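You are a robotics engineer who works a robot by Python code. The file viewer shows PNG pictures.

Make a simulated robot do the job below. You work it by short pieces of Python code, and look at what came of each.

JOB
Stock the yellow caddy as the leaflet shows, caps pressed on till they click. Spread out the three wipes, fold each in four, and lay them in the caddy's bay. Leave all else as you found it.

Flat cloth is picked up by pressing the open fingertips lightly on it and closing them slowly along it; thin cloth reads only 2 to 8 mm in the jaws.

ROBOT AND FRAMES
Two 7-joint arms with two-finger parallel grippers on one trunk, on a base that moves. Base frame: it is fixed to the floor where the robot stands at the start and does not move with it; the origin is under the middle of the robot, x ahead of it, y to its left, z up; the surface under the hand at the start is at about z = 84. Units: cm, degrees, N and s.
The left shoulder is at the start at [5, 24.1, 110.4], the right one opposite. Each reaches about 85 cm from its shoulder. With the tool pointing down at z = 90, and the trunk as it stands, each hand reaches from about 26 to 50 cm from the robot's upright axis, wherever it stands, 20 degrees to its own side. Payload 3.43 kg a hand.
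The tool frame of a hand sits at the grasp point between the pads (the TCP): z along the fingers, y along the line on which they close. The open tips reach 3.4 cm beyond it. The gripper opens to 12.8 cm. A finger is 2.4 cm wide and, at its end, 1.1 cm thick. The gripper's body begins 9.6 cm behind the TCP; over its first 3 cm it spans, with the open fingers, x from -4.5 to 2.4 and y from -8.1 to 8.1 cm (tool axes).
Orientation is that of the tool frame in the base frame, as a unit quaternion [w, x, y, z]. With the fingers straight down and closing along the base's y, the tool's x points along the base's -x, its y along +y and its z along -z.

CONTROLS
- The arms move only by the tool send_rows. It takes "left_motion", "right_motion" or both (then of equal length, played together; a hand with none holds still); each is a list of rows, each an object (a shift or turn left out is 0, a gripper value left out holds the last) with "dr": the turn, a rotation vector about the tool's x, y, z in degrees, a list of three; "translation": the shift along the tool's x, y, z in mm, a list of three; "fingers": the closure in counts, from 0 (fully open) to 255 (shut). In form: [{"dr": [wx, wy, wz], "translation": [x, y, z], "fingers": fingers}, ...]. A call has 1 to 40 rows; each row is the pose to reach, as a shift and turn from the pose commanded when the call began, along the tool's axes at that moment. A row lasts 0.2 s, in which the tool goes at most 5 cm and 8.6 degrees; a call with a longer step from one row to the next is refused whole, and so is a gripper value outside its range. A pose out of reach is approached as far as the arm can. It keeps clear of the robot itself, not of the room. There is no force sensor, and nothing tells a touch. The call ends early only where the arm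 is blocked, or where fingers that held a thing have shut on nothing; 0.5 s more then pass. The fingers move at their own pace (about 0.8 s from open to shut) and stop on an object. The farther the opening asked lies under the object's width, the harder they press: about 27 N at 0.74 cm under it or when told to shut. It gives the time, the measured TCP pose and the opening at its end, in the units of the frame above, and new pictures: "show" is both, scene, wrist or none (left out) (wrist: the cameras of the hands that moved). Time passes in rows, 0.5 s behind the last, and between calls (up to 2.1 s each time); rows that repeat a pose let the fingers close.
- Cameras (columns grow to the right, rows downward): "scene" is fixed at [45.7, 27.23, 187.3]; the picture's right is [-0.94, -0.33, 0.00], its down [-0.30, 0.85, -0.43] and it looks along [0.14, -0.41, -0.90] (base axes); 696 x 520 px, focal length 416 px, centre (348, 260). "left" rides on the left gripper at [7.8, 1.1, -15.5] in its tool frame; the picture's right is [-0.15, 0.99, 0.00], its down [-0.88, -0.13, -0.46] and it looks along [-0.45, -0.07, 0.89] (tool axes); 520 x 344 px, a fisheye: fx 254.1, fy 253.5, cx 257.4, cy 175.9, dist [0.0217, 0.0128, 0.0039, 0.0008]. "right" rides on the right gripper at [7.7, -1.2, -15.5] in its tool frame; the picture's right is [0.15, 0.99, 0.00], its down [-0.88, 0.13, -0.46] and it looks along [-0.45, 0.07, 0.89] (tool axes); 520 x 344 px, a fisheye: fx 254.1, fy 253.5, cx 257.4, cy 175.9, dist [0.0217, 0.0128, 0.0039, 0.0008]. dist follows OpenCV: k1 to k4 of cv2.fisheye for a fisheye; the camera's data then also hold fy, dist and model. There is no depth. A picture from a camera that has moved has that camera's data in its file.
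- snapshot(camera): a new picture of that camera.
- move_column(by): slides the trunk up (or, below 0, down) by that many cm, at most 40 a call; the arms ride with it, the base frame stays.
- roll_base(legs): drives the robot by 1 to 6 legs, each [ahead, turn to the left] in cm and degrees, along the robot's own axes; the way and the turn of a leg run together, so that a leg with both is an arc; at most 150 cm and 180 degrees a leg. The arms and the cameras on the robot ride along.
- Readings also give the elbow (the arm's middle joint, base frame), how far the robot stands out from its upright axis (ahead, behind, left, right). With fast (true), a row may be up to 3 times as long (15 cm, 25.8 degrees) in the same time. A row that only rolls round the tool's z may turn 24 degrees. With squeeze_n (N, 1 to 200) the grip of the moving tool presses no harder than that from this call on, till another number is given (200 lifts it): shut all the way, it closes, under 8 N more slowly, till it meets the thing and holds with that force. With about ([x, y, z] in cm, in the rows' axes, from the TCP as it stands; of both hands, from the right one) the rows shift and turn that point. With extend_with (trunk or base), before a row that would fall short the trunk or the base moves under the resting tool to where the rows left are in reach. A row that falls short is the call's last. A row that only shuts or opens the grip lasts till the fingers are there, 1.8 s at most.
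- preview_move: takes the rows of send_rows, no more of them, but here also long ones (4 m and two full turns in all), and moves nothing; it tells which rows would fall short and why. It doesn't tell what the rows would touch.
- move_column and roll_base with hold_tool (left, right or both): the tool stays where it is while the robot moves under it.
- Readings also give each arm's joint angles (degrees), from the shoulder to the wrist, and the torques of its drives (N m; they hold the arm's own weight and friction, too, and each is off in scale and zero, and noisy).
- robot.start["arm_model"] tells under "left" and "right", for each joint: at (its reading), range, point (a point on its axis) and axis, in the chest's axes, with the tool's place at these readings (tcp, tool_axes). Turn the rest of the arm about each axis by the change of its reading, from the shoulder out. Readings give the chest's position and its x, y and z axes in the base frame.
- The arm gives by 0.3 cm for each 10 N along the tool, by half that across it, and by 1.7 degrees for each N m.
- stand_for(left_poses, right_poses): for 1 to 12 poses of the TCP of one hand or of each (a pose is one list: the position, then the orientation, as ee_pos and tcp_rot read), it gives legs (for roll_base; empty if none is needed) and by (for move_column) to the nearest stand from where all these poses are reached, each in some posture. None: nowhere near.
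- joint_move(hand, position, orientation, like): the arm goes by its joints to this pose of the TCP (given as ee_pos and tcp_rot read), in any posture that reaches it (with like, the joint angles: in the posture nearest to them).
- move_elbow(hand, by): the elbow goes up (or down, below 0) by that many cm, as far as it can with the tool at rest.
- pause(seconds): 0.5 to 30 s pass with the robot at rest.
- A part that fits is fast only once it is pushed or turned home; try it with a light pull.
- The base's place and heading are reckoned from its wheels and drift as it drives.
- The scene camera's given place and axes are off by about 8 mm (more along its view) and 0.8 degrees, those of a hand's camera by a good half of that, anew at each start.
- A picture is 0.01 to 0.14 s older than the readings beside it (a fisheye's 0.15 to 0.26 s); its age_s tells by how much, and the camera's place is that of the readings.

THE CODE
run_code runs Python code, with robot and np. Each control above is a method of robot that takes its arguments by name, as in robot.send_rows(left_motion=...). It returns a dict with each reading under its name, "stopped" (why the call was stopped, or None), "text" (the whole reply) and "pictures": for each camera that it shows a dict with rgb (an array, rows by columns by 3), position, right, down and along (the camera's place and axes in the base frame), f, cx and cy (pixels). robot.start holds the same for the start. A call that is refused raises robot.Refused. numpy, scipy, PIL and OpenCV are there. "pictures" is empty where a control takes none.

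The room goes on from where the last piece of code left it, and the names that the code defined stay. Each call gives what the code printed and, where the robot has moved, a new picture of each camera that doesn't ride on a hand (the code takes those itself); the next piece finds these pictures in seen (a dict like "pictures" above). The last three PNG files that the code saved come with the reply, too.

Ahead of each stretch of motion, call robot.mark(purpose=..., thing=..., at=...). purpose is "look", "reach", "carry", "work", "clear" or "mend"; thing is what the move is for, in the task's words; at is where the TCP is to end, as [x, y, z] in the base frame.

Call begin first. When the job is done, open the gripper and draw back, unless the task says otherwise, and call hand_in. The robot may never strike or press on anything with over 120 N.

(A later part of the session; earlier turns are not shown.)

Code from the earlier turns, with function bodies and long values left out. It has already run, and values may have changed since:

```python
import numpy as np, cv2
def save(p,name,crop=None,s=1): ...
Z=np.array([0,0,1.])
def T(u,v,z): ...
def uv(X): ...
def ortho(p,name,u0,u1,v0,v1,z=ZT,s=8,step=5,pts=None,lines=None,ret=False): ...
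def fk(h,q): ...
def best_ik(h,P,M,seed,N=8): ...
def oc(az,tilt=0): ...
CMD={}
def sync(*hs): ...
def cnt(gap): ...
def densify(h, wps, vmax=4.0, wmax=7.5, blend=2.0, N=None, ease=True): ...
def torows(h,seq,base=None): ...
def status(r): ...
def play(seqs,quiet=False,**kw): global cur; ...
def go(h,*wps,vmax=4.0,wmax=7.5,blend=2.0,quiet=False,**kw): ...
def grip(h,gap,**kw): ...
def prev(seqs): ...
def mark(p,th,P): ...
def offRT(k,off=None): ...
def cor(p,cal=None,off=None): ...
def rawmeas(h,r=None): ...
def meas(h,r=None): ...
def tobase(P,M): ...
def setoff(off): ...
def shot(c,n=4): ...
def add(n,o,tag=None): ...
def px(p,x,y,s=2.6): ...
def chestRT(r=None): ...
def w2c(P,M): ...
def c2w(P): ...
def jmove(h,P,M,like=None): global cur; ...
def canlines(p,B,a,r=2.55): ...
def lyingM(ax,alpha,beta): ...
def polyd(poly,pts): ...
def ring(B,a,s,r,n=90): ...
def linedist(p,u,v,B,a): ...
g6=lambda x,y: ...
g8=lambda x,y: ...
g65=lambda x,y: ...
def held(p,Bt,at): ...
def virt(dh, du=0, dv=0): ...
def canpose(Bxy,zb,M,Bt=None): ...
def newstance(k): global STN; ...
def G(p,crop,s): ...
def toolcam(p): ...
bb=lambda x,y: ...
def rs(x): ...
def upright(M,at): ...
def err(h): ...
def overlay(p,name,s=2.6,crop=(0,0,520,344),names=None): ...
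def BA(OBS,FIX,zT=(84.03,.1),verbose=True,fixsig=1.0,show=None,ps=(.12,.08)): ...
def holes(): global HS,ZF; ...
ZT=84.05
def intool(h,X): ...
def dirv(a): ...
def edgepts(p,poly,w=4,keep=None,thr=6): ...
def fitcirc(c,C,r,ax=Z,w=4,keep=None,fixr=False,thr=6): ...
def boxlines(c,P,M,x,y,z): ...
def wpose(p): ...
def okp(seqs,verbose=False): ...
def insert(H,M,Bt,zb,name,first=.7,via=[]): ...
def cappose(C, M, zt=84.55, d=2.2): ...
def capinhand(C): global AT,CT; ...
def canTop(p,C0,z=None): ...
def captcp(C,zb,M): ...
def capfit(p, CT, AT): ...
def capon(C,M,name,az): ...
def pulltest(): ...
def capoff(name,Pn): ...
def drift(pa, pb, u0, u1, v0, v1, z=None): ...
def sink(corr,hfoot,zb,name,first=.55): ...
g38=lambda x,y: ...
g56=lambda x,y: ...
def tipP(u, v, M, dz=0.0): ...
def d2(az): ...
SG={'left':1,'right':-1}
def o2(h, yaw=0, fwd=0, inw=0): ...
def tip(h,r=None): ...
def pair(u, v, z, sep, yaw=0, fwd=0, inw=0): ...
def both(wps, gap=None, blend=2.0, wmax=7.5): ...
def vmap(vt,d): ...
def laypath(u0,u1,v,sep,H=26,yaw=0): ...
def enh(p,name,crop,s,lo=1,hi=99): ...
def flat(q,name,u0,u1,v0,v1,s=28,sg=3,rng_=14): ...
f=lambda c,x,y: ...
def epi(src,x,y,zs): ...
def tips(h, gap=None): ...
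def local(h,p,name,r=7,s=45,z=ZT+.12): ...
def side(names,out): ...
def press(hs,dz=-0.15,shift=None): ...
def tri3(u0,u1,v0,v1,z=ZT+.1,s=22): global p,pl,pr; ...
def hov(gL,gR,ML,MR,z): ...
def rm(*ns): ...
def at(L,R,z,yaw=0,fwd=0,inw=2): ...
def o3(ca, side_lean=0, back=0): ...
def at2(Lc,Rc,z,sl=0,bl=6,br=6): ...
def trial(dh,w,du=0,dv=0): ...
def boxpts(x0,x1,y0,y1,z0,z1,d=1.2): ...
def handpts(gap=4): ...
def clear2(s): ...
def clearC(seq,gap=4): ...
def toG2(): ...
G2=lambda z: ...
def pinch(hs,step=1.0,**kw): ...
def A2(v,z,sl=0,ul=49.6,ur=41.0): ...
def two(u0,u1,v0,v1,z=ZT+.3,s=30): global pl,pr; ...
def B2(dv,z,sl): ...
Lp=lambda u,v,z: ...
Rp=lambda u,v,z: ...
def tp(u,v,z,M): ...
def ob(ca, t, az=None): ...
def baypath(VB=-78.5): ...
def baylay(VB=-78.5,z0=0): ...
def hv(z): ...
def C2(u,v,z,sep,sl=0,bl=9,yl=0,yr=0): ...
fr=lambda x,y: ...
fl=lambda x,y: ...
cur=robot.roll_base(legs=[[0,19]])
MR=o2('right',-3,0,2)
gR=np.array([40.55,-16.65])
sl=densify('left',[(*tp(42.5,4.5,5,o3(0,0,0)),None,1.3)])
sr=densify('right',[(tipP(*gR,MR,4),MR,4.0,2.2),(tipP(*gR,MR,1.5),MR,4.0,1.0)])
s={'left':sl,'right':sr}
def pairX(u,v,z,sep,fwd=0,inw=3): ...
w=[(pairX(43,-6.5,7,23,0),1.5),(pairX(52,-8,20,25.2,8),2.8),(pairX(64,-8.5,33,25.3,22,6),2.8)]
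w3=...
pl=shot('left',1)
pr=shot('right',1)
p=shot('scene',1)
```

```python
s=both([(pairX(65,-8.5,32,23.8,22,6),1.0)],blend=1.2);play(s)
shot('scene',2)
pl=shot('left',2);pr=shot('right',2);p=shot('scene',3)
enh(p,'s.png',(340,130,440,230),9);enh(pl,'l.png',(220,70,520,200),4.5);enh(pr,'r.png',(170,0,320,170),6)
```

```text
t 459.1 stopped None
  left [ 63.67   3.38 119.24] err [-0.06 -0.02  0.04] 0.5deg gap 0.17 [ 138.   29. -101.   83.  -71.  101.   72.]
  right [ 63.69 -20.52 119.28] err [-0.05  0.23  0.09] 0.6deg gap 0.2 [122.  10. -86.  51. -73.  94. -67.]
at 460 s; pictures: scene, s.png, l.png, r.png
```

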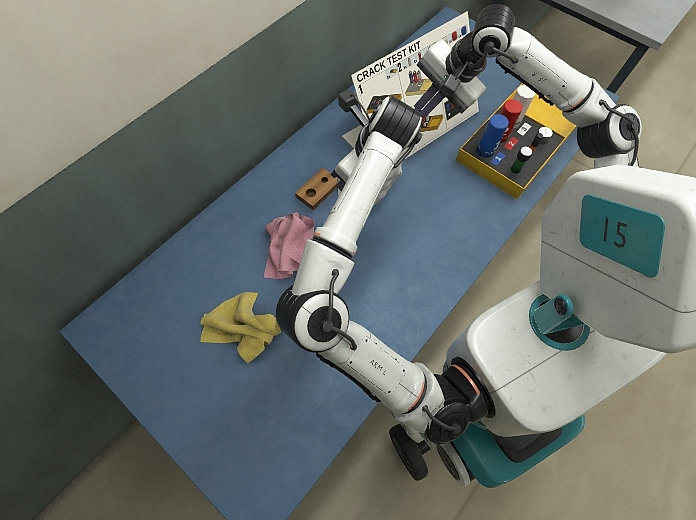

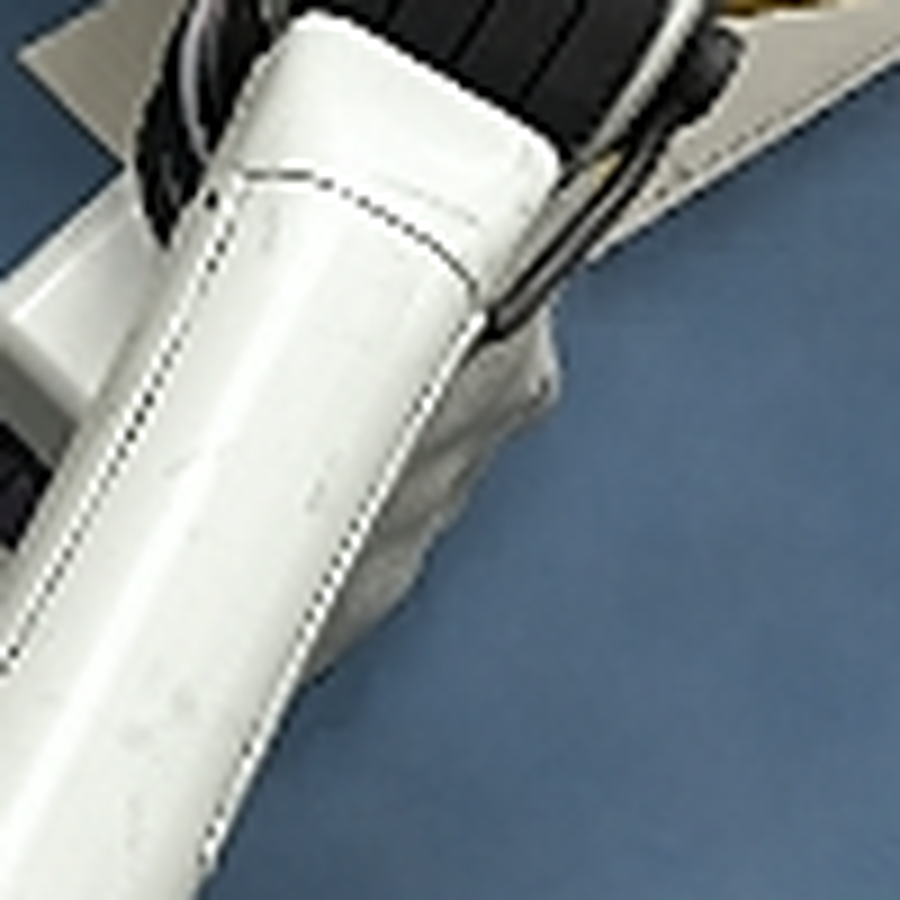

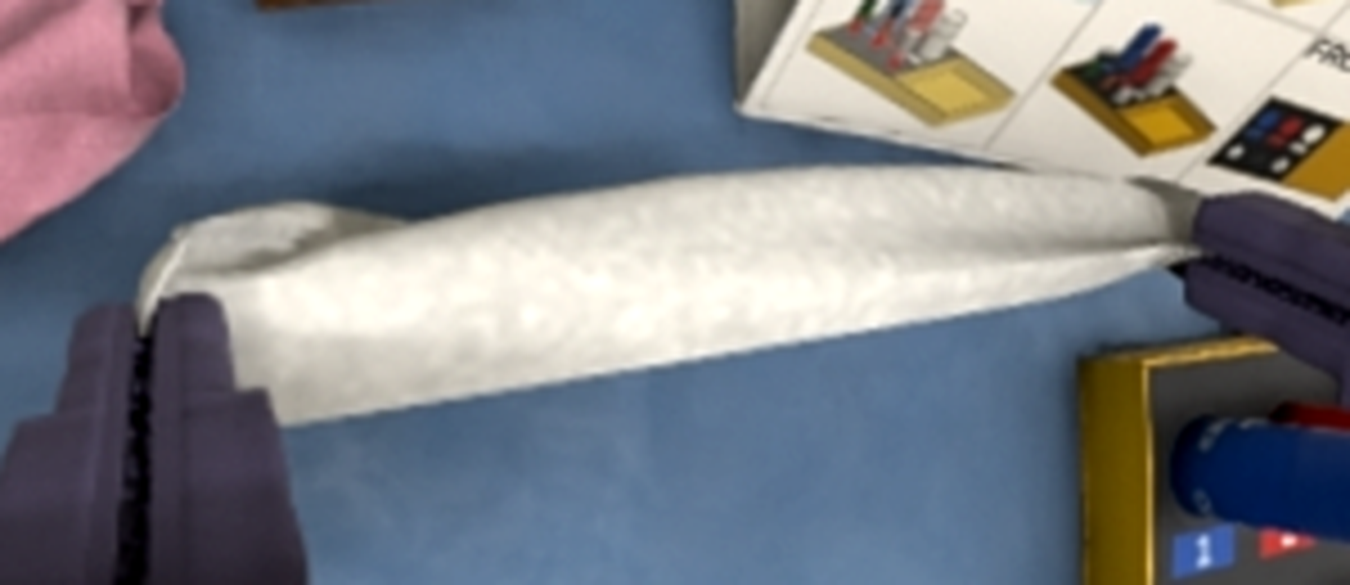

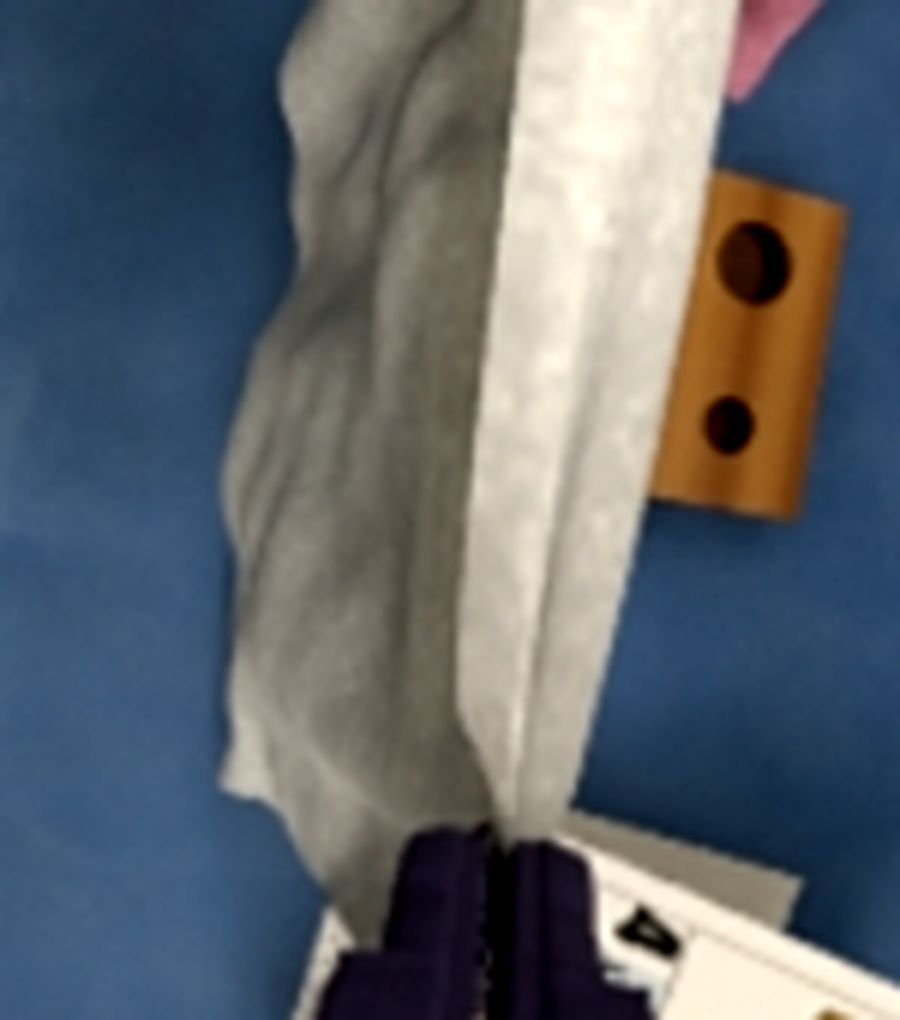

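```python
w3=[(pairX(67.5,-8.5,28,23.8,20,6),2.0),(pairX(62.5,-8.5,21,23.8,14,6),2.0),(pairX(44,-8.5,3,23.8,0,4),2.5),(pairX(39,-8.5,0.8,23.8,0,3),1.5)]
s=both(w3);assert okp(s)
mark('work','grey wipe',w3[-1][0]['right'][0])
play(s)
tri3(33,71,-28,10)
```

```text
t 464.6 stopped None
  left [39.09  3.31 88.31] err [ 0.09 -0.09  0.06] 0.8deg gap 0.17 [ 116.   28. -109.  137.  -79.   69.  124.]
  right [ 39.1  -20.44  88.37] err [0.1  0.14 0.12] 0.5deg gap 0.2 [ 103.   42. -101.  125.  -82.   80.  -30.]
at 465 s; pictures: scene, abc.png
```

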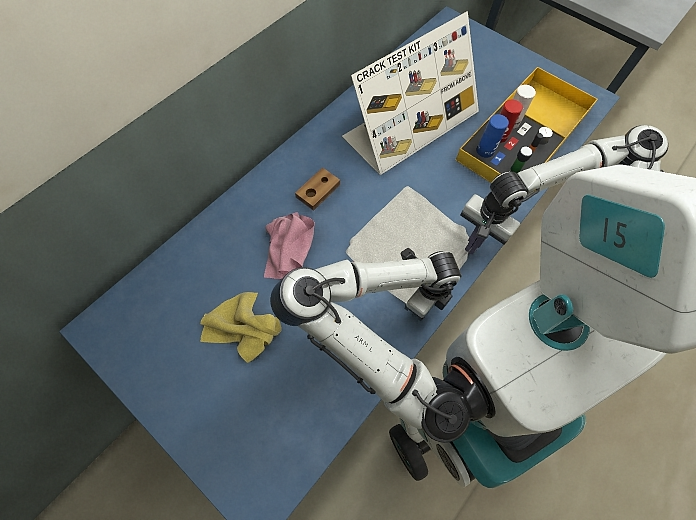

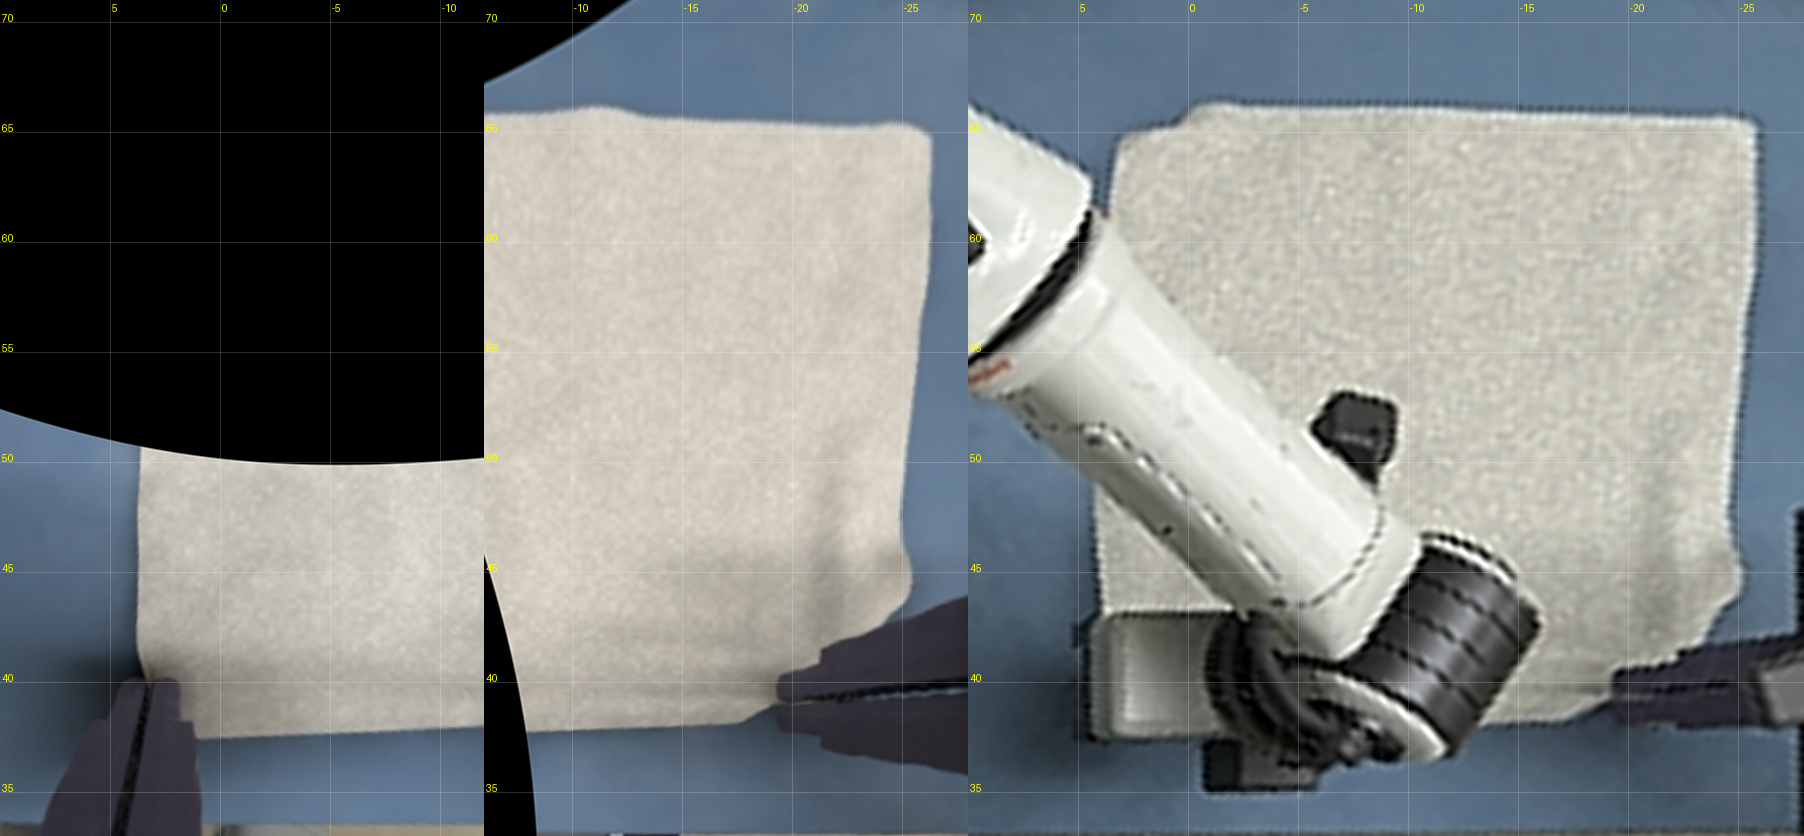

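```python
pr=shot('right',8);p=shot('scene',8)
enh(pr,'r.png',(200,70,400,230),6);enh(p,'s.png',(430,200,500,270),14)
```

```text
at 465 s; pictures: r.png, s.png
```

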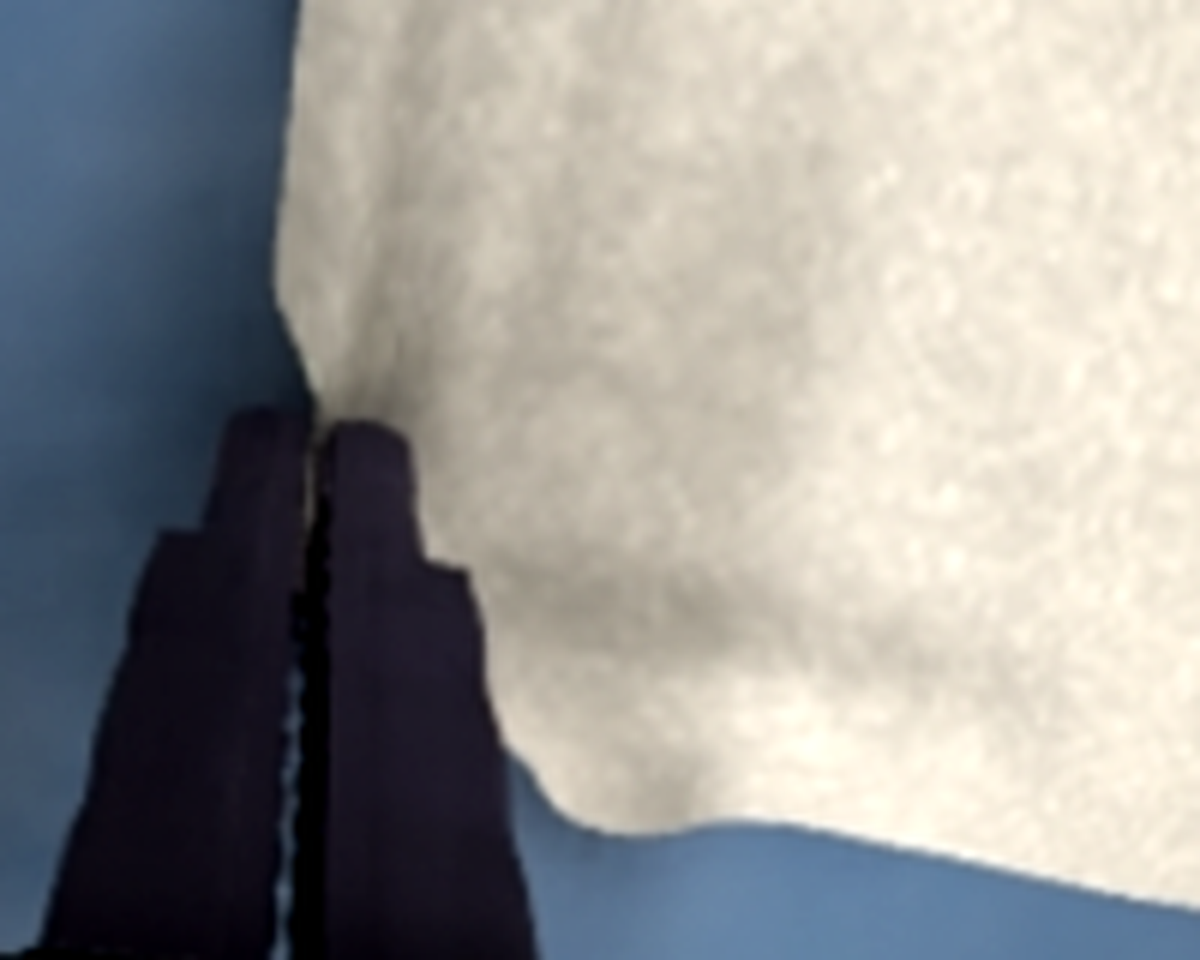

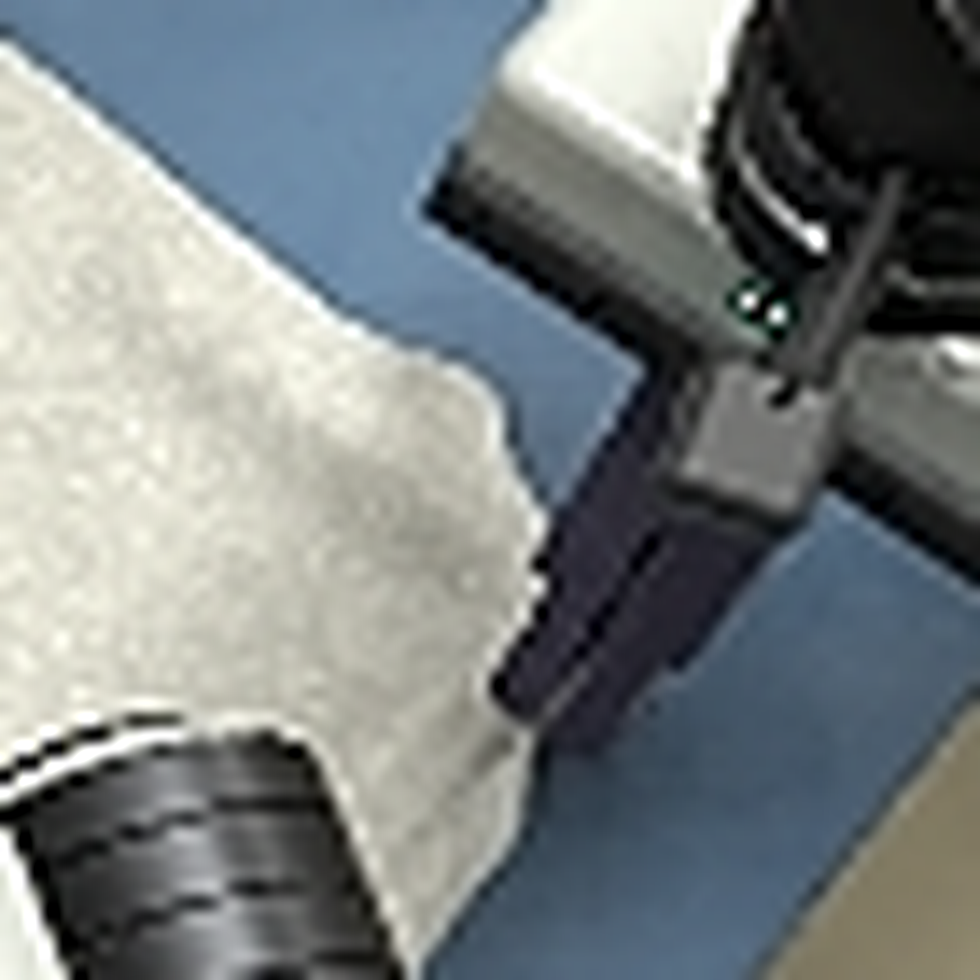

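```python
mark('mend','grey wipe',T(40,-19.6,94))
go('right',(*tp(40,-19.5,7,o2('right',0,0,3)),None,1.6),blend=1.2,quiet=True)
grip('right',4.2,quiet=True);grip('left',3,quiet=True)
gL=np.array([65.3-1.5,3.2-2.0]);gR=np.array([65.2-1.5,-26.2+1.9]);ML=o2('left',-2,0,2);MR=o2('right',-2,0,2)
up={'left':(CMD['left'][0]+Z*4.5,CMD['left'][1]),'right':CMD['right']}
w=[(up,2.0,4.2),(hov(gL-[2,0],gR-[2,0],ML,MR,5),3.5,4.2),(hov(gL,gR,ML,MR,1.8),1.2,4.2)]
s=both(w,wmax=8);print(clear2(s).min());assert okp(s) and clear2(s).min()>2.5
mark('reach','grey wipe',w[-1][0]['right'][0])
play(s)
tri3(33,71,-29,9)
```

```text
4.9
t 472.1 stopped None
  left [63.83  1.37 89.22] err [ 0.03  0.05 -0.07] 0.2deg gap 4.17 [ 102.   35. -103.   91.  -79.   82.  -16.]
  right [ 63.58 -24.39  89.24] err [-0.12  0.03 -0.05] 0.2deg gap 4.2 [ 97.   9. -99.  52. -78.  87. -67.]
at 472 s; pictures: scene, abc.png
```

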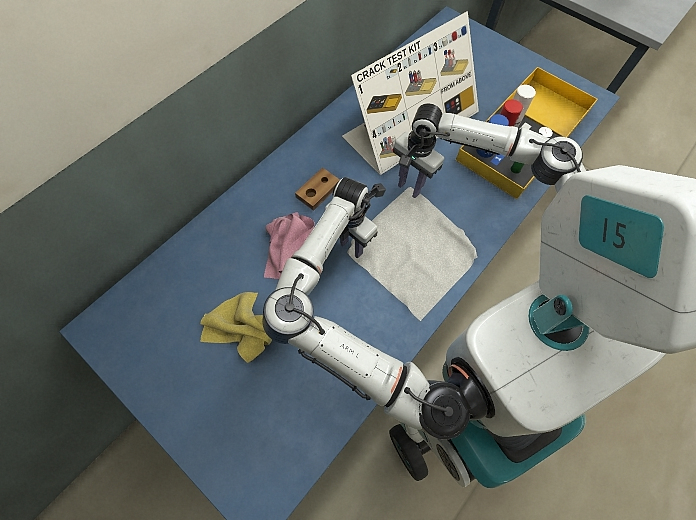

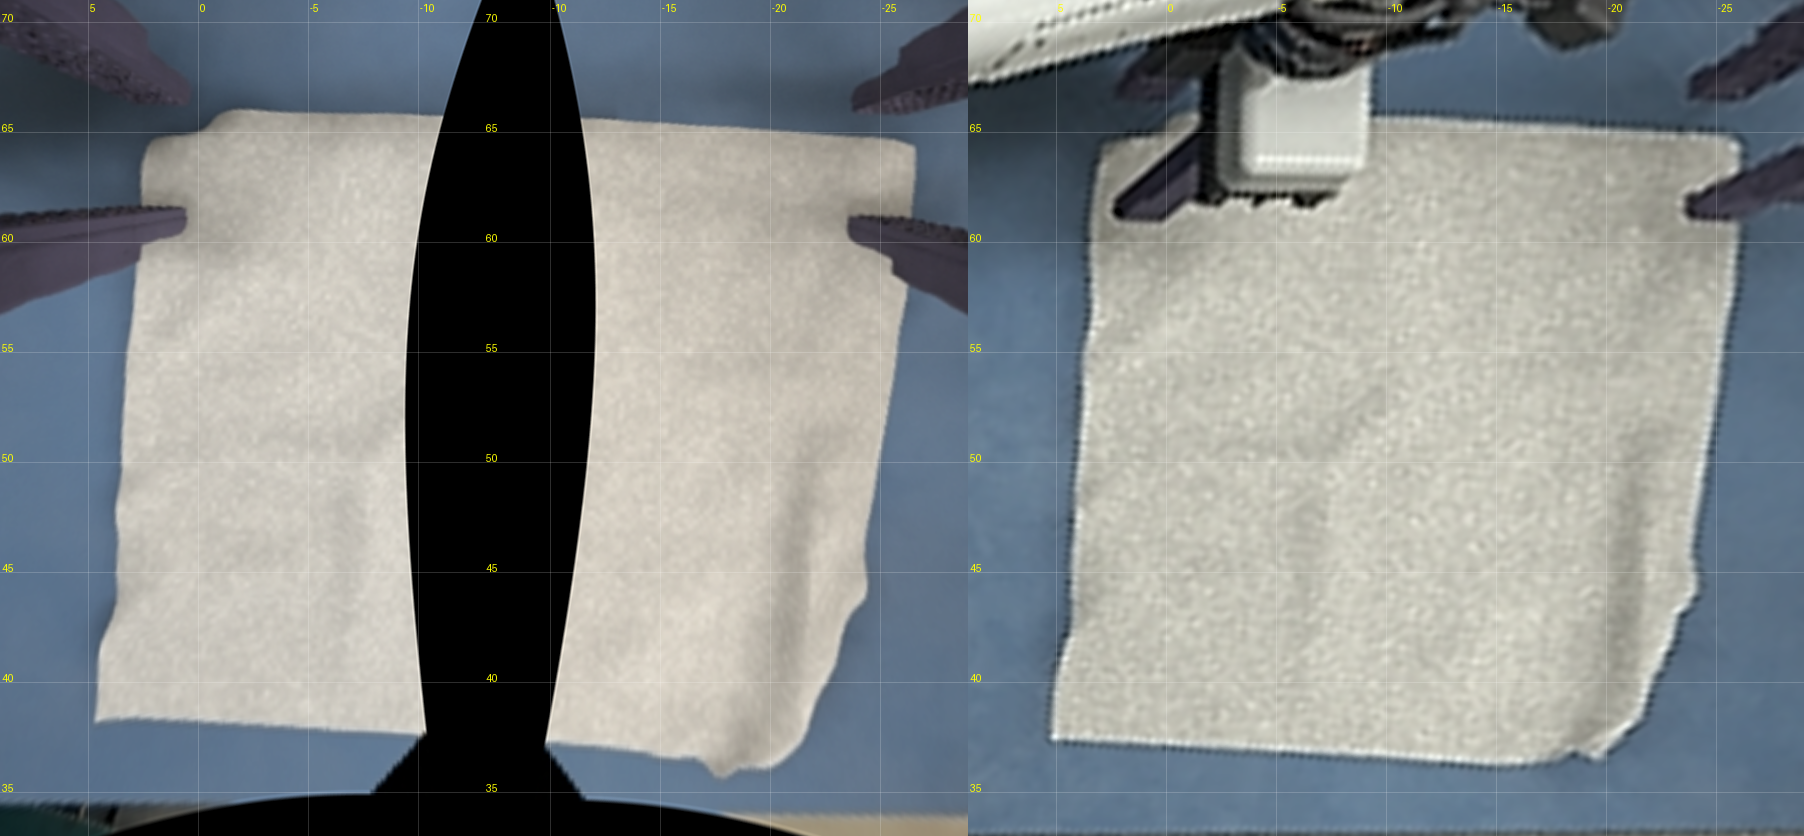

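```python
press(['left','right'],-0.2,shift={'left':(0.1,-0.5),'right':(-0.5,-0.3)})
pinch(['left','right'],step=1.2)
assert min(cur[h+'_finger_gap'] for h in SG)>0.05
tl,tr=tip('left'),tip('right');sep=np.linalg.norm(tl[:2]-tr[:2]);print(tl,tr,sep)
w=[(pair(60.5,-11.5,4,sep-.1,-1,0,3),1.5),(pair(43,-10,23,sep-.2,0,5,6),3.0),(pair(37,-9,30,sep-.2,0,6,7),2.5)]
w3=[(pair(38,-9,24.5,sep-.2,0,6,7),2.0),(pair(58,-9,3.5,sep-.2,0,3,5),2.5),(pair(64.5,-9,0.9,sep-.2,0,0,3),1.5)]
print(okp(both(w+w3)))
```

```text
t 473.6 stopped None
  left [63.88  0.9  87.53] err [-0.02  0.08  0.24] 0.2deg gap 4.17 [ 100.   34. -103.   90.  -81.   81.  -16.]
  right [ 63.14 -24.71  87.56] err [-0.06  0.01  0.27] 0.3deg gap 4.2 [  95.   10. -100.   54.  -79.   86.  -67.]
t 485.1 stopped None
  left [63.88  0.81 87.59] err [-0.02 -0.01  0.3 ] 0.1deg gap 0.81 [ 100.   34. -103.   90.  -81.   81.  -16.]
  right [ 63.1  -24.69  87.57] err [-0.1   0.03  0.28] 0.2deg gap 0.22 [  96.   11. -100.   54.  -79.   85.  -66.]
[63.88  0.69 84.19] [ 63.1  -24.57  84.17] 25.271114953798623
True
at 485 s; pictures: scene
```

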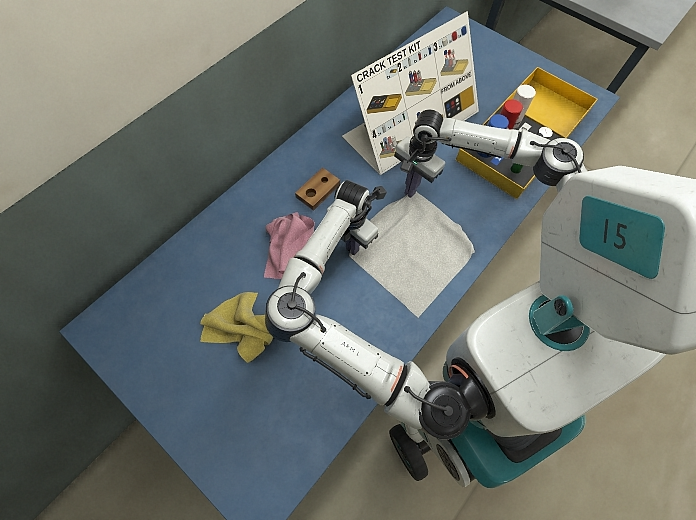

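```python
mark('mend','grey wipe',w[-1][0]['right'][0])
play(both(w))
shot('scene',2)
pl=shot('left',1);pr=shot('right',1);p=shot('scene',1)
save(p,'s.png',(370,170,550,350),5);save(pl,'l.png',None,2);save(pr,'r.png',None,2)
```

```text
t 489.1 stopped None
  left [ 36.68   4.03 117.42] err [0.04 0.08 0.01] 0.5deg gap 0.25 [141.  33. -76. 114. -40. 100.  24.]
  right [ 36.6  -21.95 117.44] err [-0.05 -0.    0.03] 0.3deg gap 0.22 [130.  43. -80. 104. -49. 107. -38.]
at 490 s; pictures: scene, s.png, l.png, r.png
```

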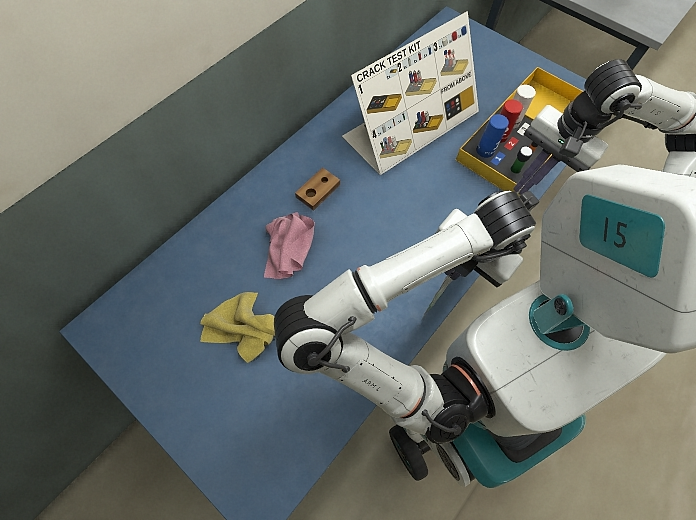

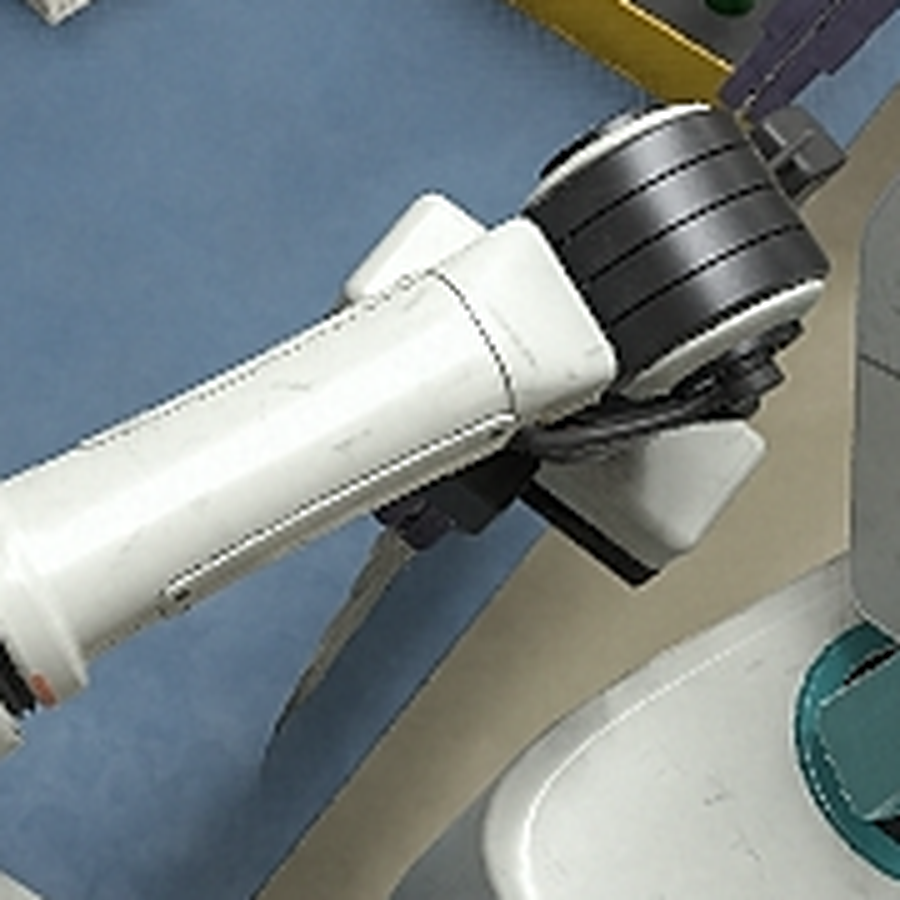

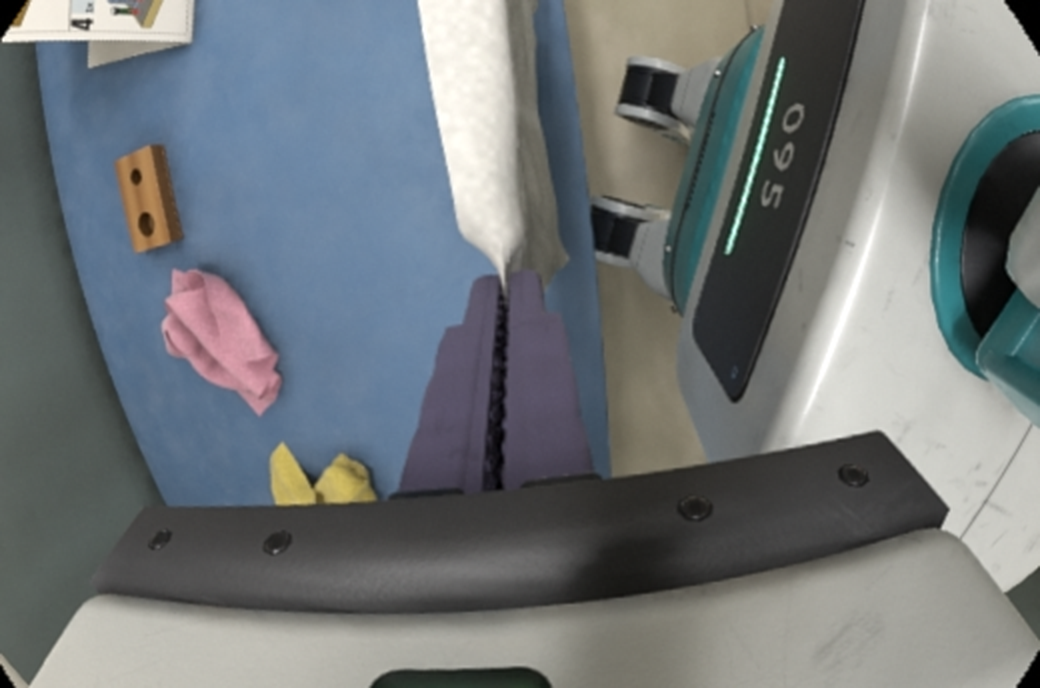

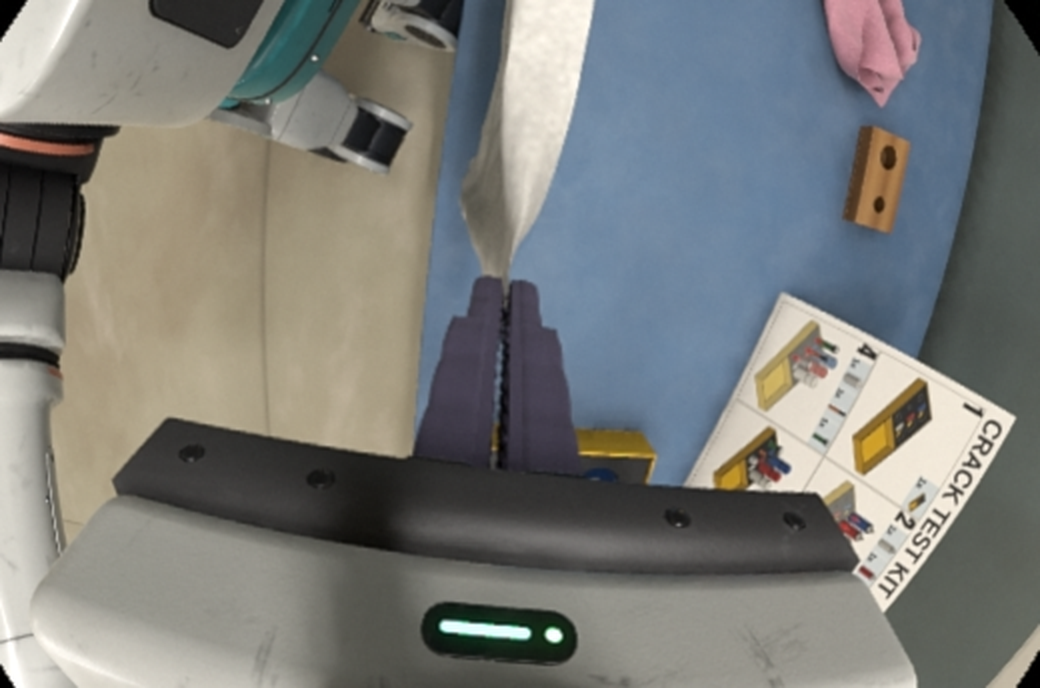

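```python
import inspect
print(status() if callable(status) else status)
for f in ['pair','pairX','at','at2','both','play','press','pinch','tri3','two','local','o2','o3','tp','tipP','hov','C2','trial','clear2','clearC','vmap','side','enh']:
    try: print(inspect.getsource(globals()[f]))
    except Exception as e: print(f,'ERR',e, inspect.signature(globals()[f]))
print(w3)
```

```text
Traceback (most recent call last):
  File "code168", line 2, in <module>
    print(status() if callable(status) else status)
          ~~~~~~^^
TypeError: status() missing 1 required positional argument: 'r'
at 490 s; pictures: none, as the robot has not moved
```

```python
import inspect
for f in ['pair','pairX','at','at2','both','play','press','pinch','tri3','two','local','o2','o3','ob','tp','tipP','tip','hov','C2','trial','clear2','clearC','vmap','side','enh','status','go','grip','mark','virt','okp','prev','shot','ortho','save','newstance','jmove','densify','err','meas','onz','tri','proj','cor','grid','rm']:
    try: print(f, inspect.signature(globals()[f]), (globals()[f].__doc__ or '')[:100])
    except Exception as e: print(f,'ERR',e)
def short(d): return {h:(np.round(uv(d[h][0]),1), round(float(d[h][0][2]-ZT),1)) for h in d}
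for x in w3: print(short(x[0]), x[1:])
print(cur['text'][:1500])
```

```text
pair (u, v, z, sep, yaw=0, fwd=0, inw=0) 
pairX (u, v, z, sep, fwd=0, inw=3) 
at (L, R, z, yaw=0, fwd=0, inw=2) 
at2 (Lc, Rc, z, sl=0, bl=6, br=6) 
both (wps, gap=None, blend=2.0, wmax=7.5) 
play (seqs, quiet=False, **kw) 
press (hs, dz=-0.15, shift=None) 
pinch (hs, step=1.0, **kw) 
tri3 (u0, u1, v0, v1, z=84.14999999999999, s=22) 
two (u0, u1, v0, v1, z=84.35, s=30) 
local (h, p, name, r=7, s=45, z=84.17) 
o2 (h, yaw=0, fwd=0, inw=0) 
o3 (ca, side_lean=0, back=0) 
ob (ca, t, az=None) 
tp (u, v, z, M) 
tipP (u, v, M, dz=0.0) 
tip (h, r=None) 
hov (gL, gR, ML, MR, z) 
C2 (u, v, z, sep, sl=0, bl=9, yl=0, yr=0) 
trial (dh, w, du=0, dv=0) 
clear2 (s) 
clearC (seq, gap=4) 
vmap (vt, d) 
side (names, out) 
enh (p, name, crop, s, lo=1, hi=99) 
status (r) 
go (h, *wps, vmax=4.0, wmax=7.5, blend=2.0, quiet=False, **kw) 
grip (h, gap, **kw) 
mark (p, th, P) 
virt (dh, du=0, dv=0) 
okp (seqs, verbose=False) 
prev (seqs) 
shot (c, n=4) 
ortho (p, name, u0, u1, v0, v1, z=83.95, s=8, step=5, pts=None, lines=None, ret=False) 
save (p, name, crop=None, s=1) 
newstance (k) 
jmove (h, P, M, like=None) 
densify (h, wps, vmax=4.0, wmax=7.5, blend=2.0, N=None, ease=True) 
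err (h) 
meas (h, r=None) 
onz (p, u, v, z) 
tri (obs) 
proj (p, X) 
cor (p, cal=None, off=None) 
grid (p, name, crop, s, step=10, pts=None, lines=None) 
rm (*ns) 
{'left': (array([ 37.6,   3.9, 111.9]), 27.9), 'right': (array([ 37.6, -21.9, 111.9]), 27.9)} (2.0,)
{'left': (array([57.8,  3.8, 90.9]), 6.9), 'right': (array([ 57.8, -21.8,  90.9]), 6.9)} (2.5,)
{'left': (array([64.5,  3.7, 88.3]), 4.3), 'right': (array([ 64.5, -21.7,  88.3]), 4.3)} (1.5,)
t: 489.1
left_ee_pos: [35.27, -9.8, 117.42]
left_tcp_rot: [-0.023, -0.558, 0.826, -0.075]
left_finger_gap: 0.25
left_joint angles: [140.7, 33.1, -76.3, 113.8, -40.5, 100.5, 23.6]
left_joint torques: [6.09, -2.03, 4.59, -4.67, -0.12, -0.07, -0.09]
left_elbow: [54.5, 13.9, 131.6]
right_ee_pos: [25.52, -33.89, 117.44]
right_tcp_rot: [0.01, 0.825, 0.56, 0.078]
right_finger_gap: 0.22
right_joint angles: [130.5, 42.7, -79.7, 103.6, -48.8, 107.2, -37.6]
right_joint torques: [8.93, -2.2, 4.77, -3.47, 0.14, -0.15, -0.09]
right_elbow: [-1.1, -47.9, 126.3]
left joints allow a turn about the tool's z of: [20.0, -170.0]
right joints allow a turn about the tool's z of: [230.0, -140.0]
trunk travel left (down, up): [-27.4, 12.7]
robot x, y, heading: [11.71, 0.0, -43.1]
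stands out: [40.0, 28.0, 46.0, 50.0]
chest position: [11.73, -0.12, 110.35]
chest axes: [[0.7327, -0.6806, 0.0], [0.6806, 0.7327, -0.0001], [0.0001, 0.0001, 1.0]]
at 490 s; pictures: none, as the robot has not moved
```

```python
ps=shot('scene'); pl=shot('left'); pr=shot('right')
save(ps,'s.png',s=2); save(pl,'l.png',s=2); save(pr,'r.png',s=2)
print(type(w3[0][0]['left']), w3[0][0]['left'])
print(tip('left'),tip('right'))
```

```text
<class 'tuple'> (array([ 36.4 , -10.4 , 111.91]), array([[-0.38, -0.92,  0.05],
       [-0.92,  0.37, -0.15],
       [ 0.12, -0.1 , -0.99]]))
[ 37.02   3.62 114.06] [ 36.95 -21.55 114.08]
at 492 s; pictures: s.png, l.png, r.png
```

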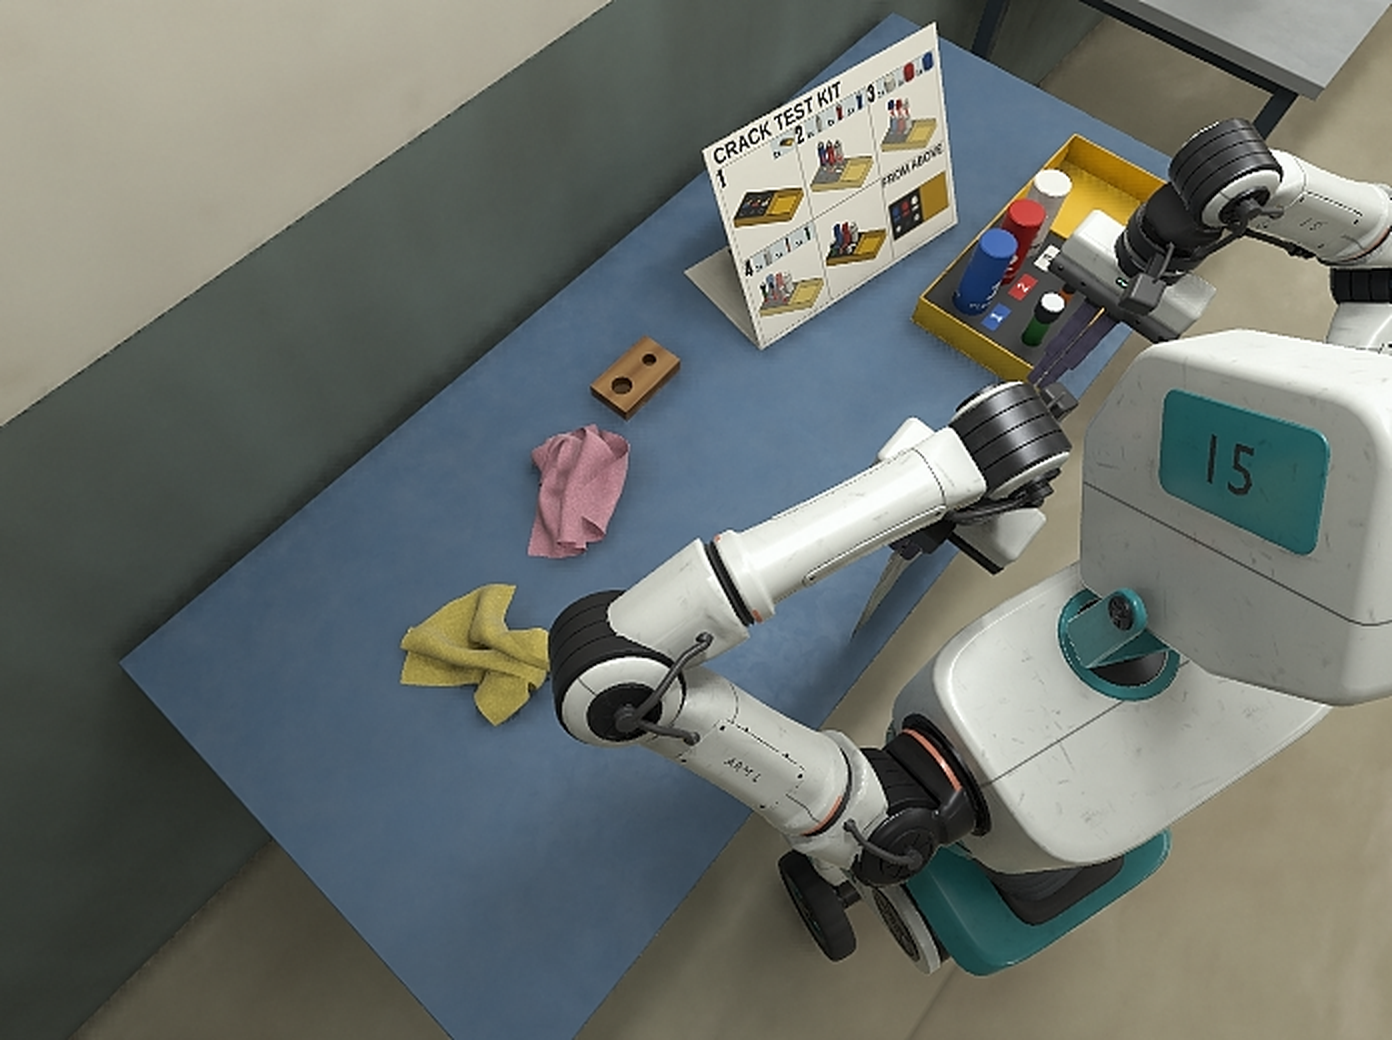

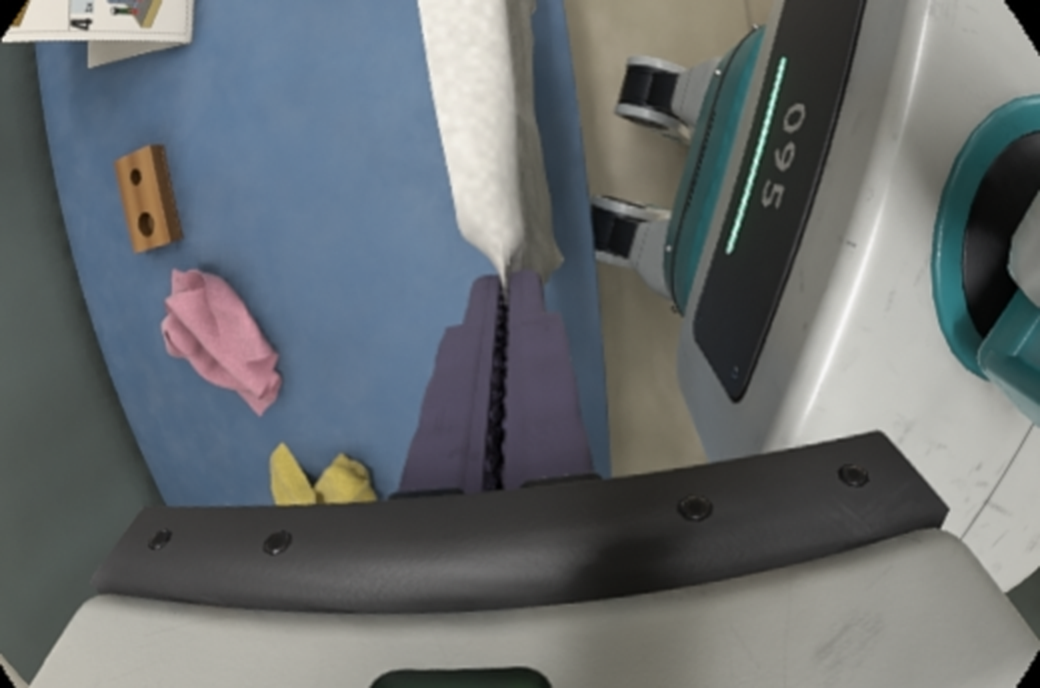

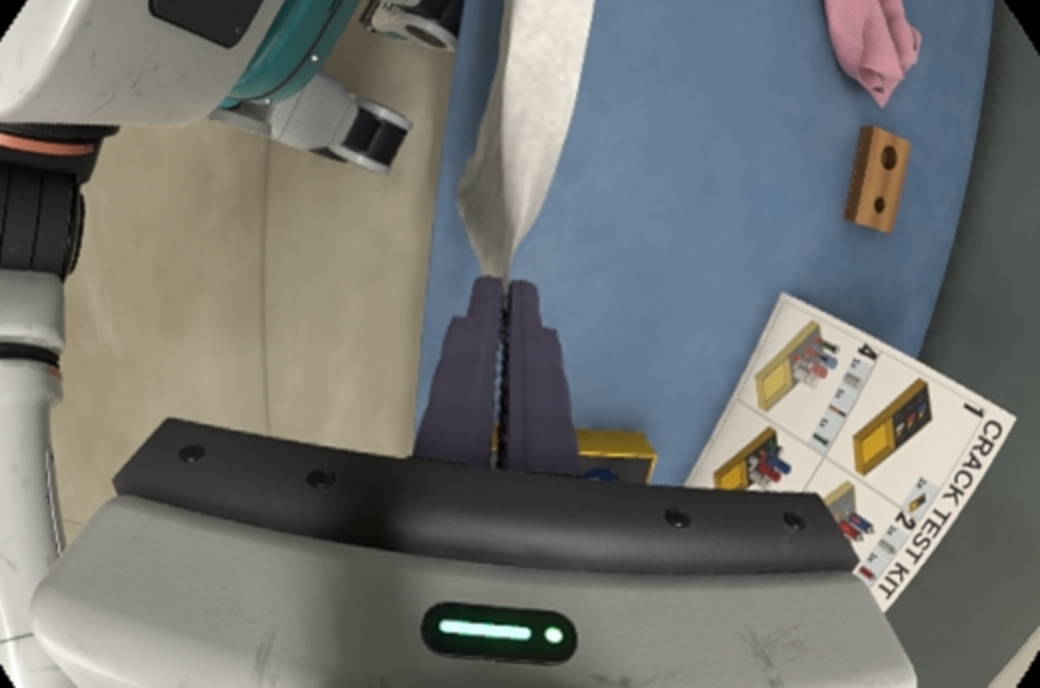

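```python
mark('work','grey wipe',w3[-1][0]['left'][0])
play(both(w3))
print(tip('left'),tip('right'),err('left'),err('right'))
tri3(33,71,-29,9)
```

```text
t 496.3 stopped None
  left [64.47  3.81 88.27] err [-0.03  0.09 -0.08] 0.3deg gap 0.25 [ 102.   40. -104.   94.  -80.   80.  -16.]
  right [ 64.41 -21.67  88.32] err [-0.09  0.05 -0.03] 0.2deg gap 0.22 [ 96.   5. -99.  48. -77.  86. -69.]
[64.49  3.63 84.87] [ 64.4  -21.48  84.93] [ 0.01  0.1  -0.08] [-0.07  0.08 -0.03]
at 496 s; pictures: scene, abc.png
```

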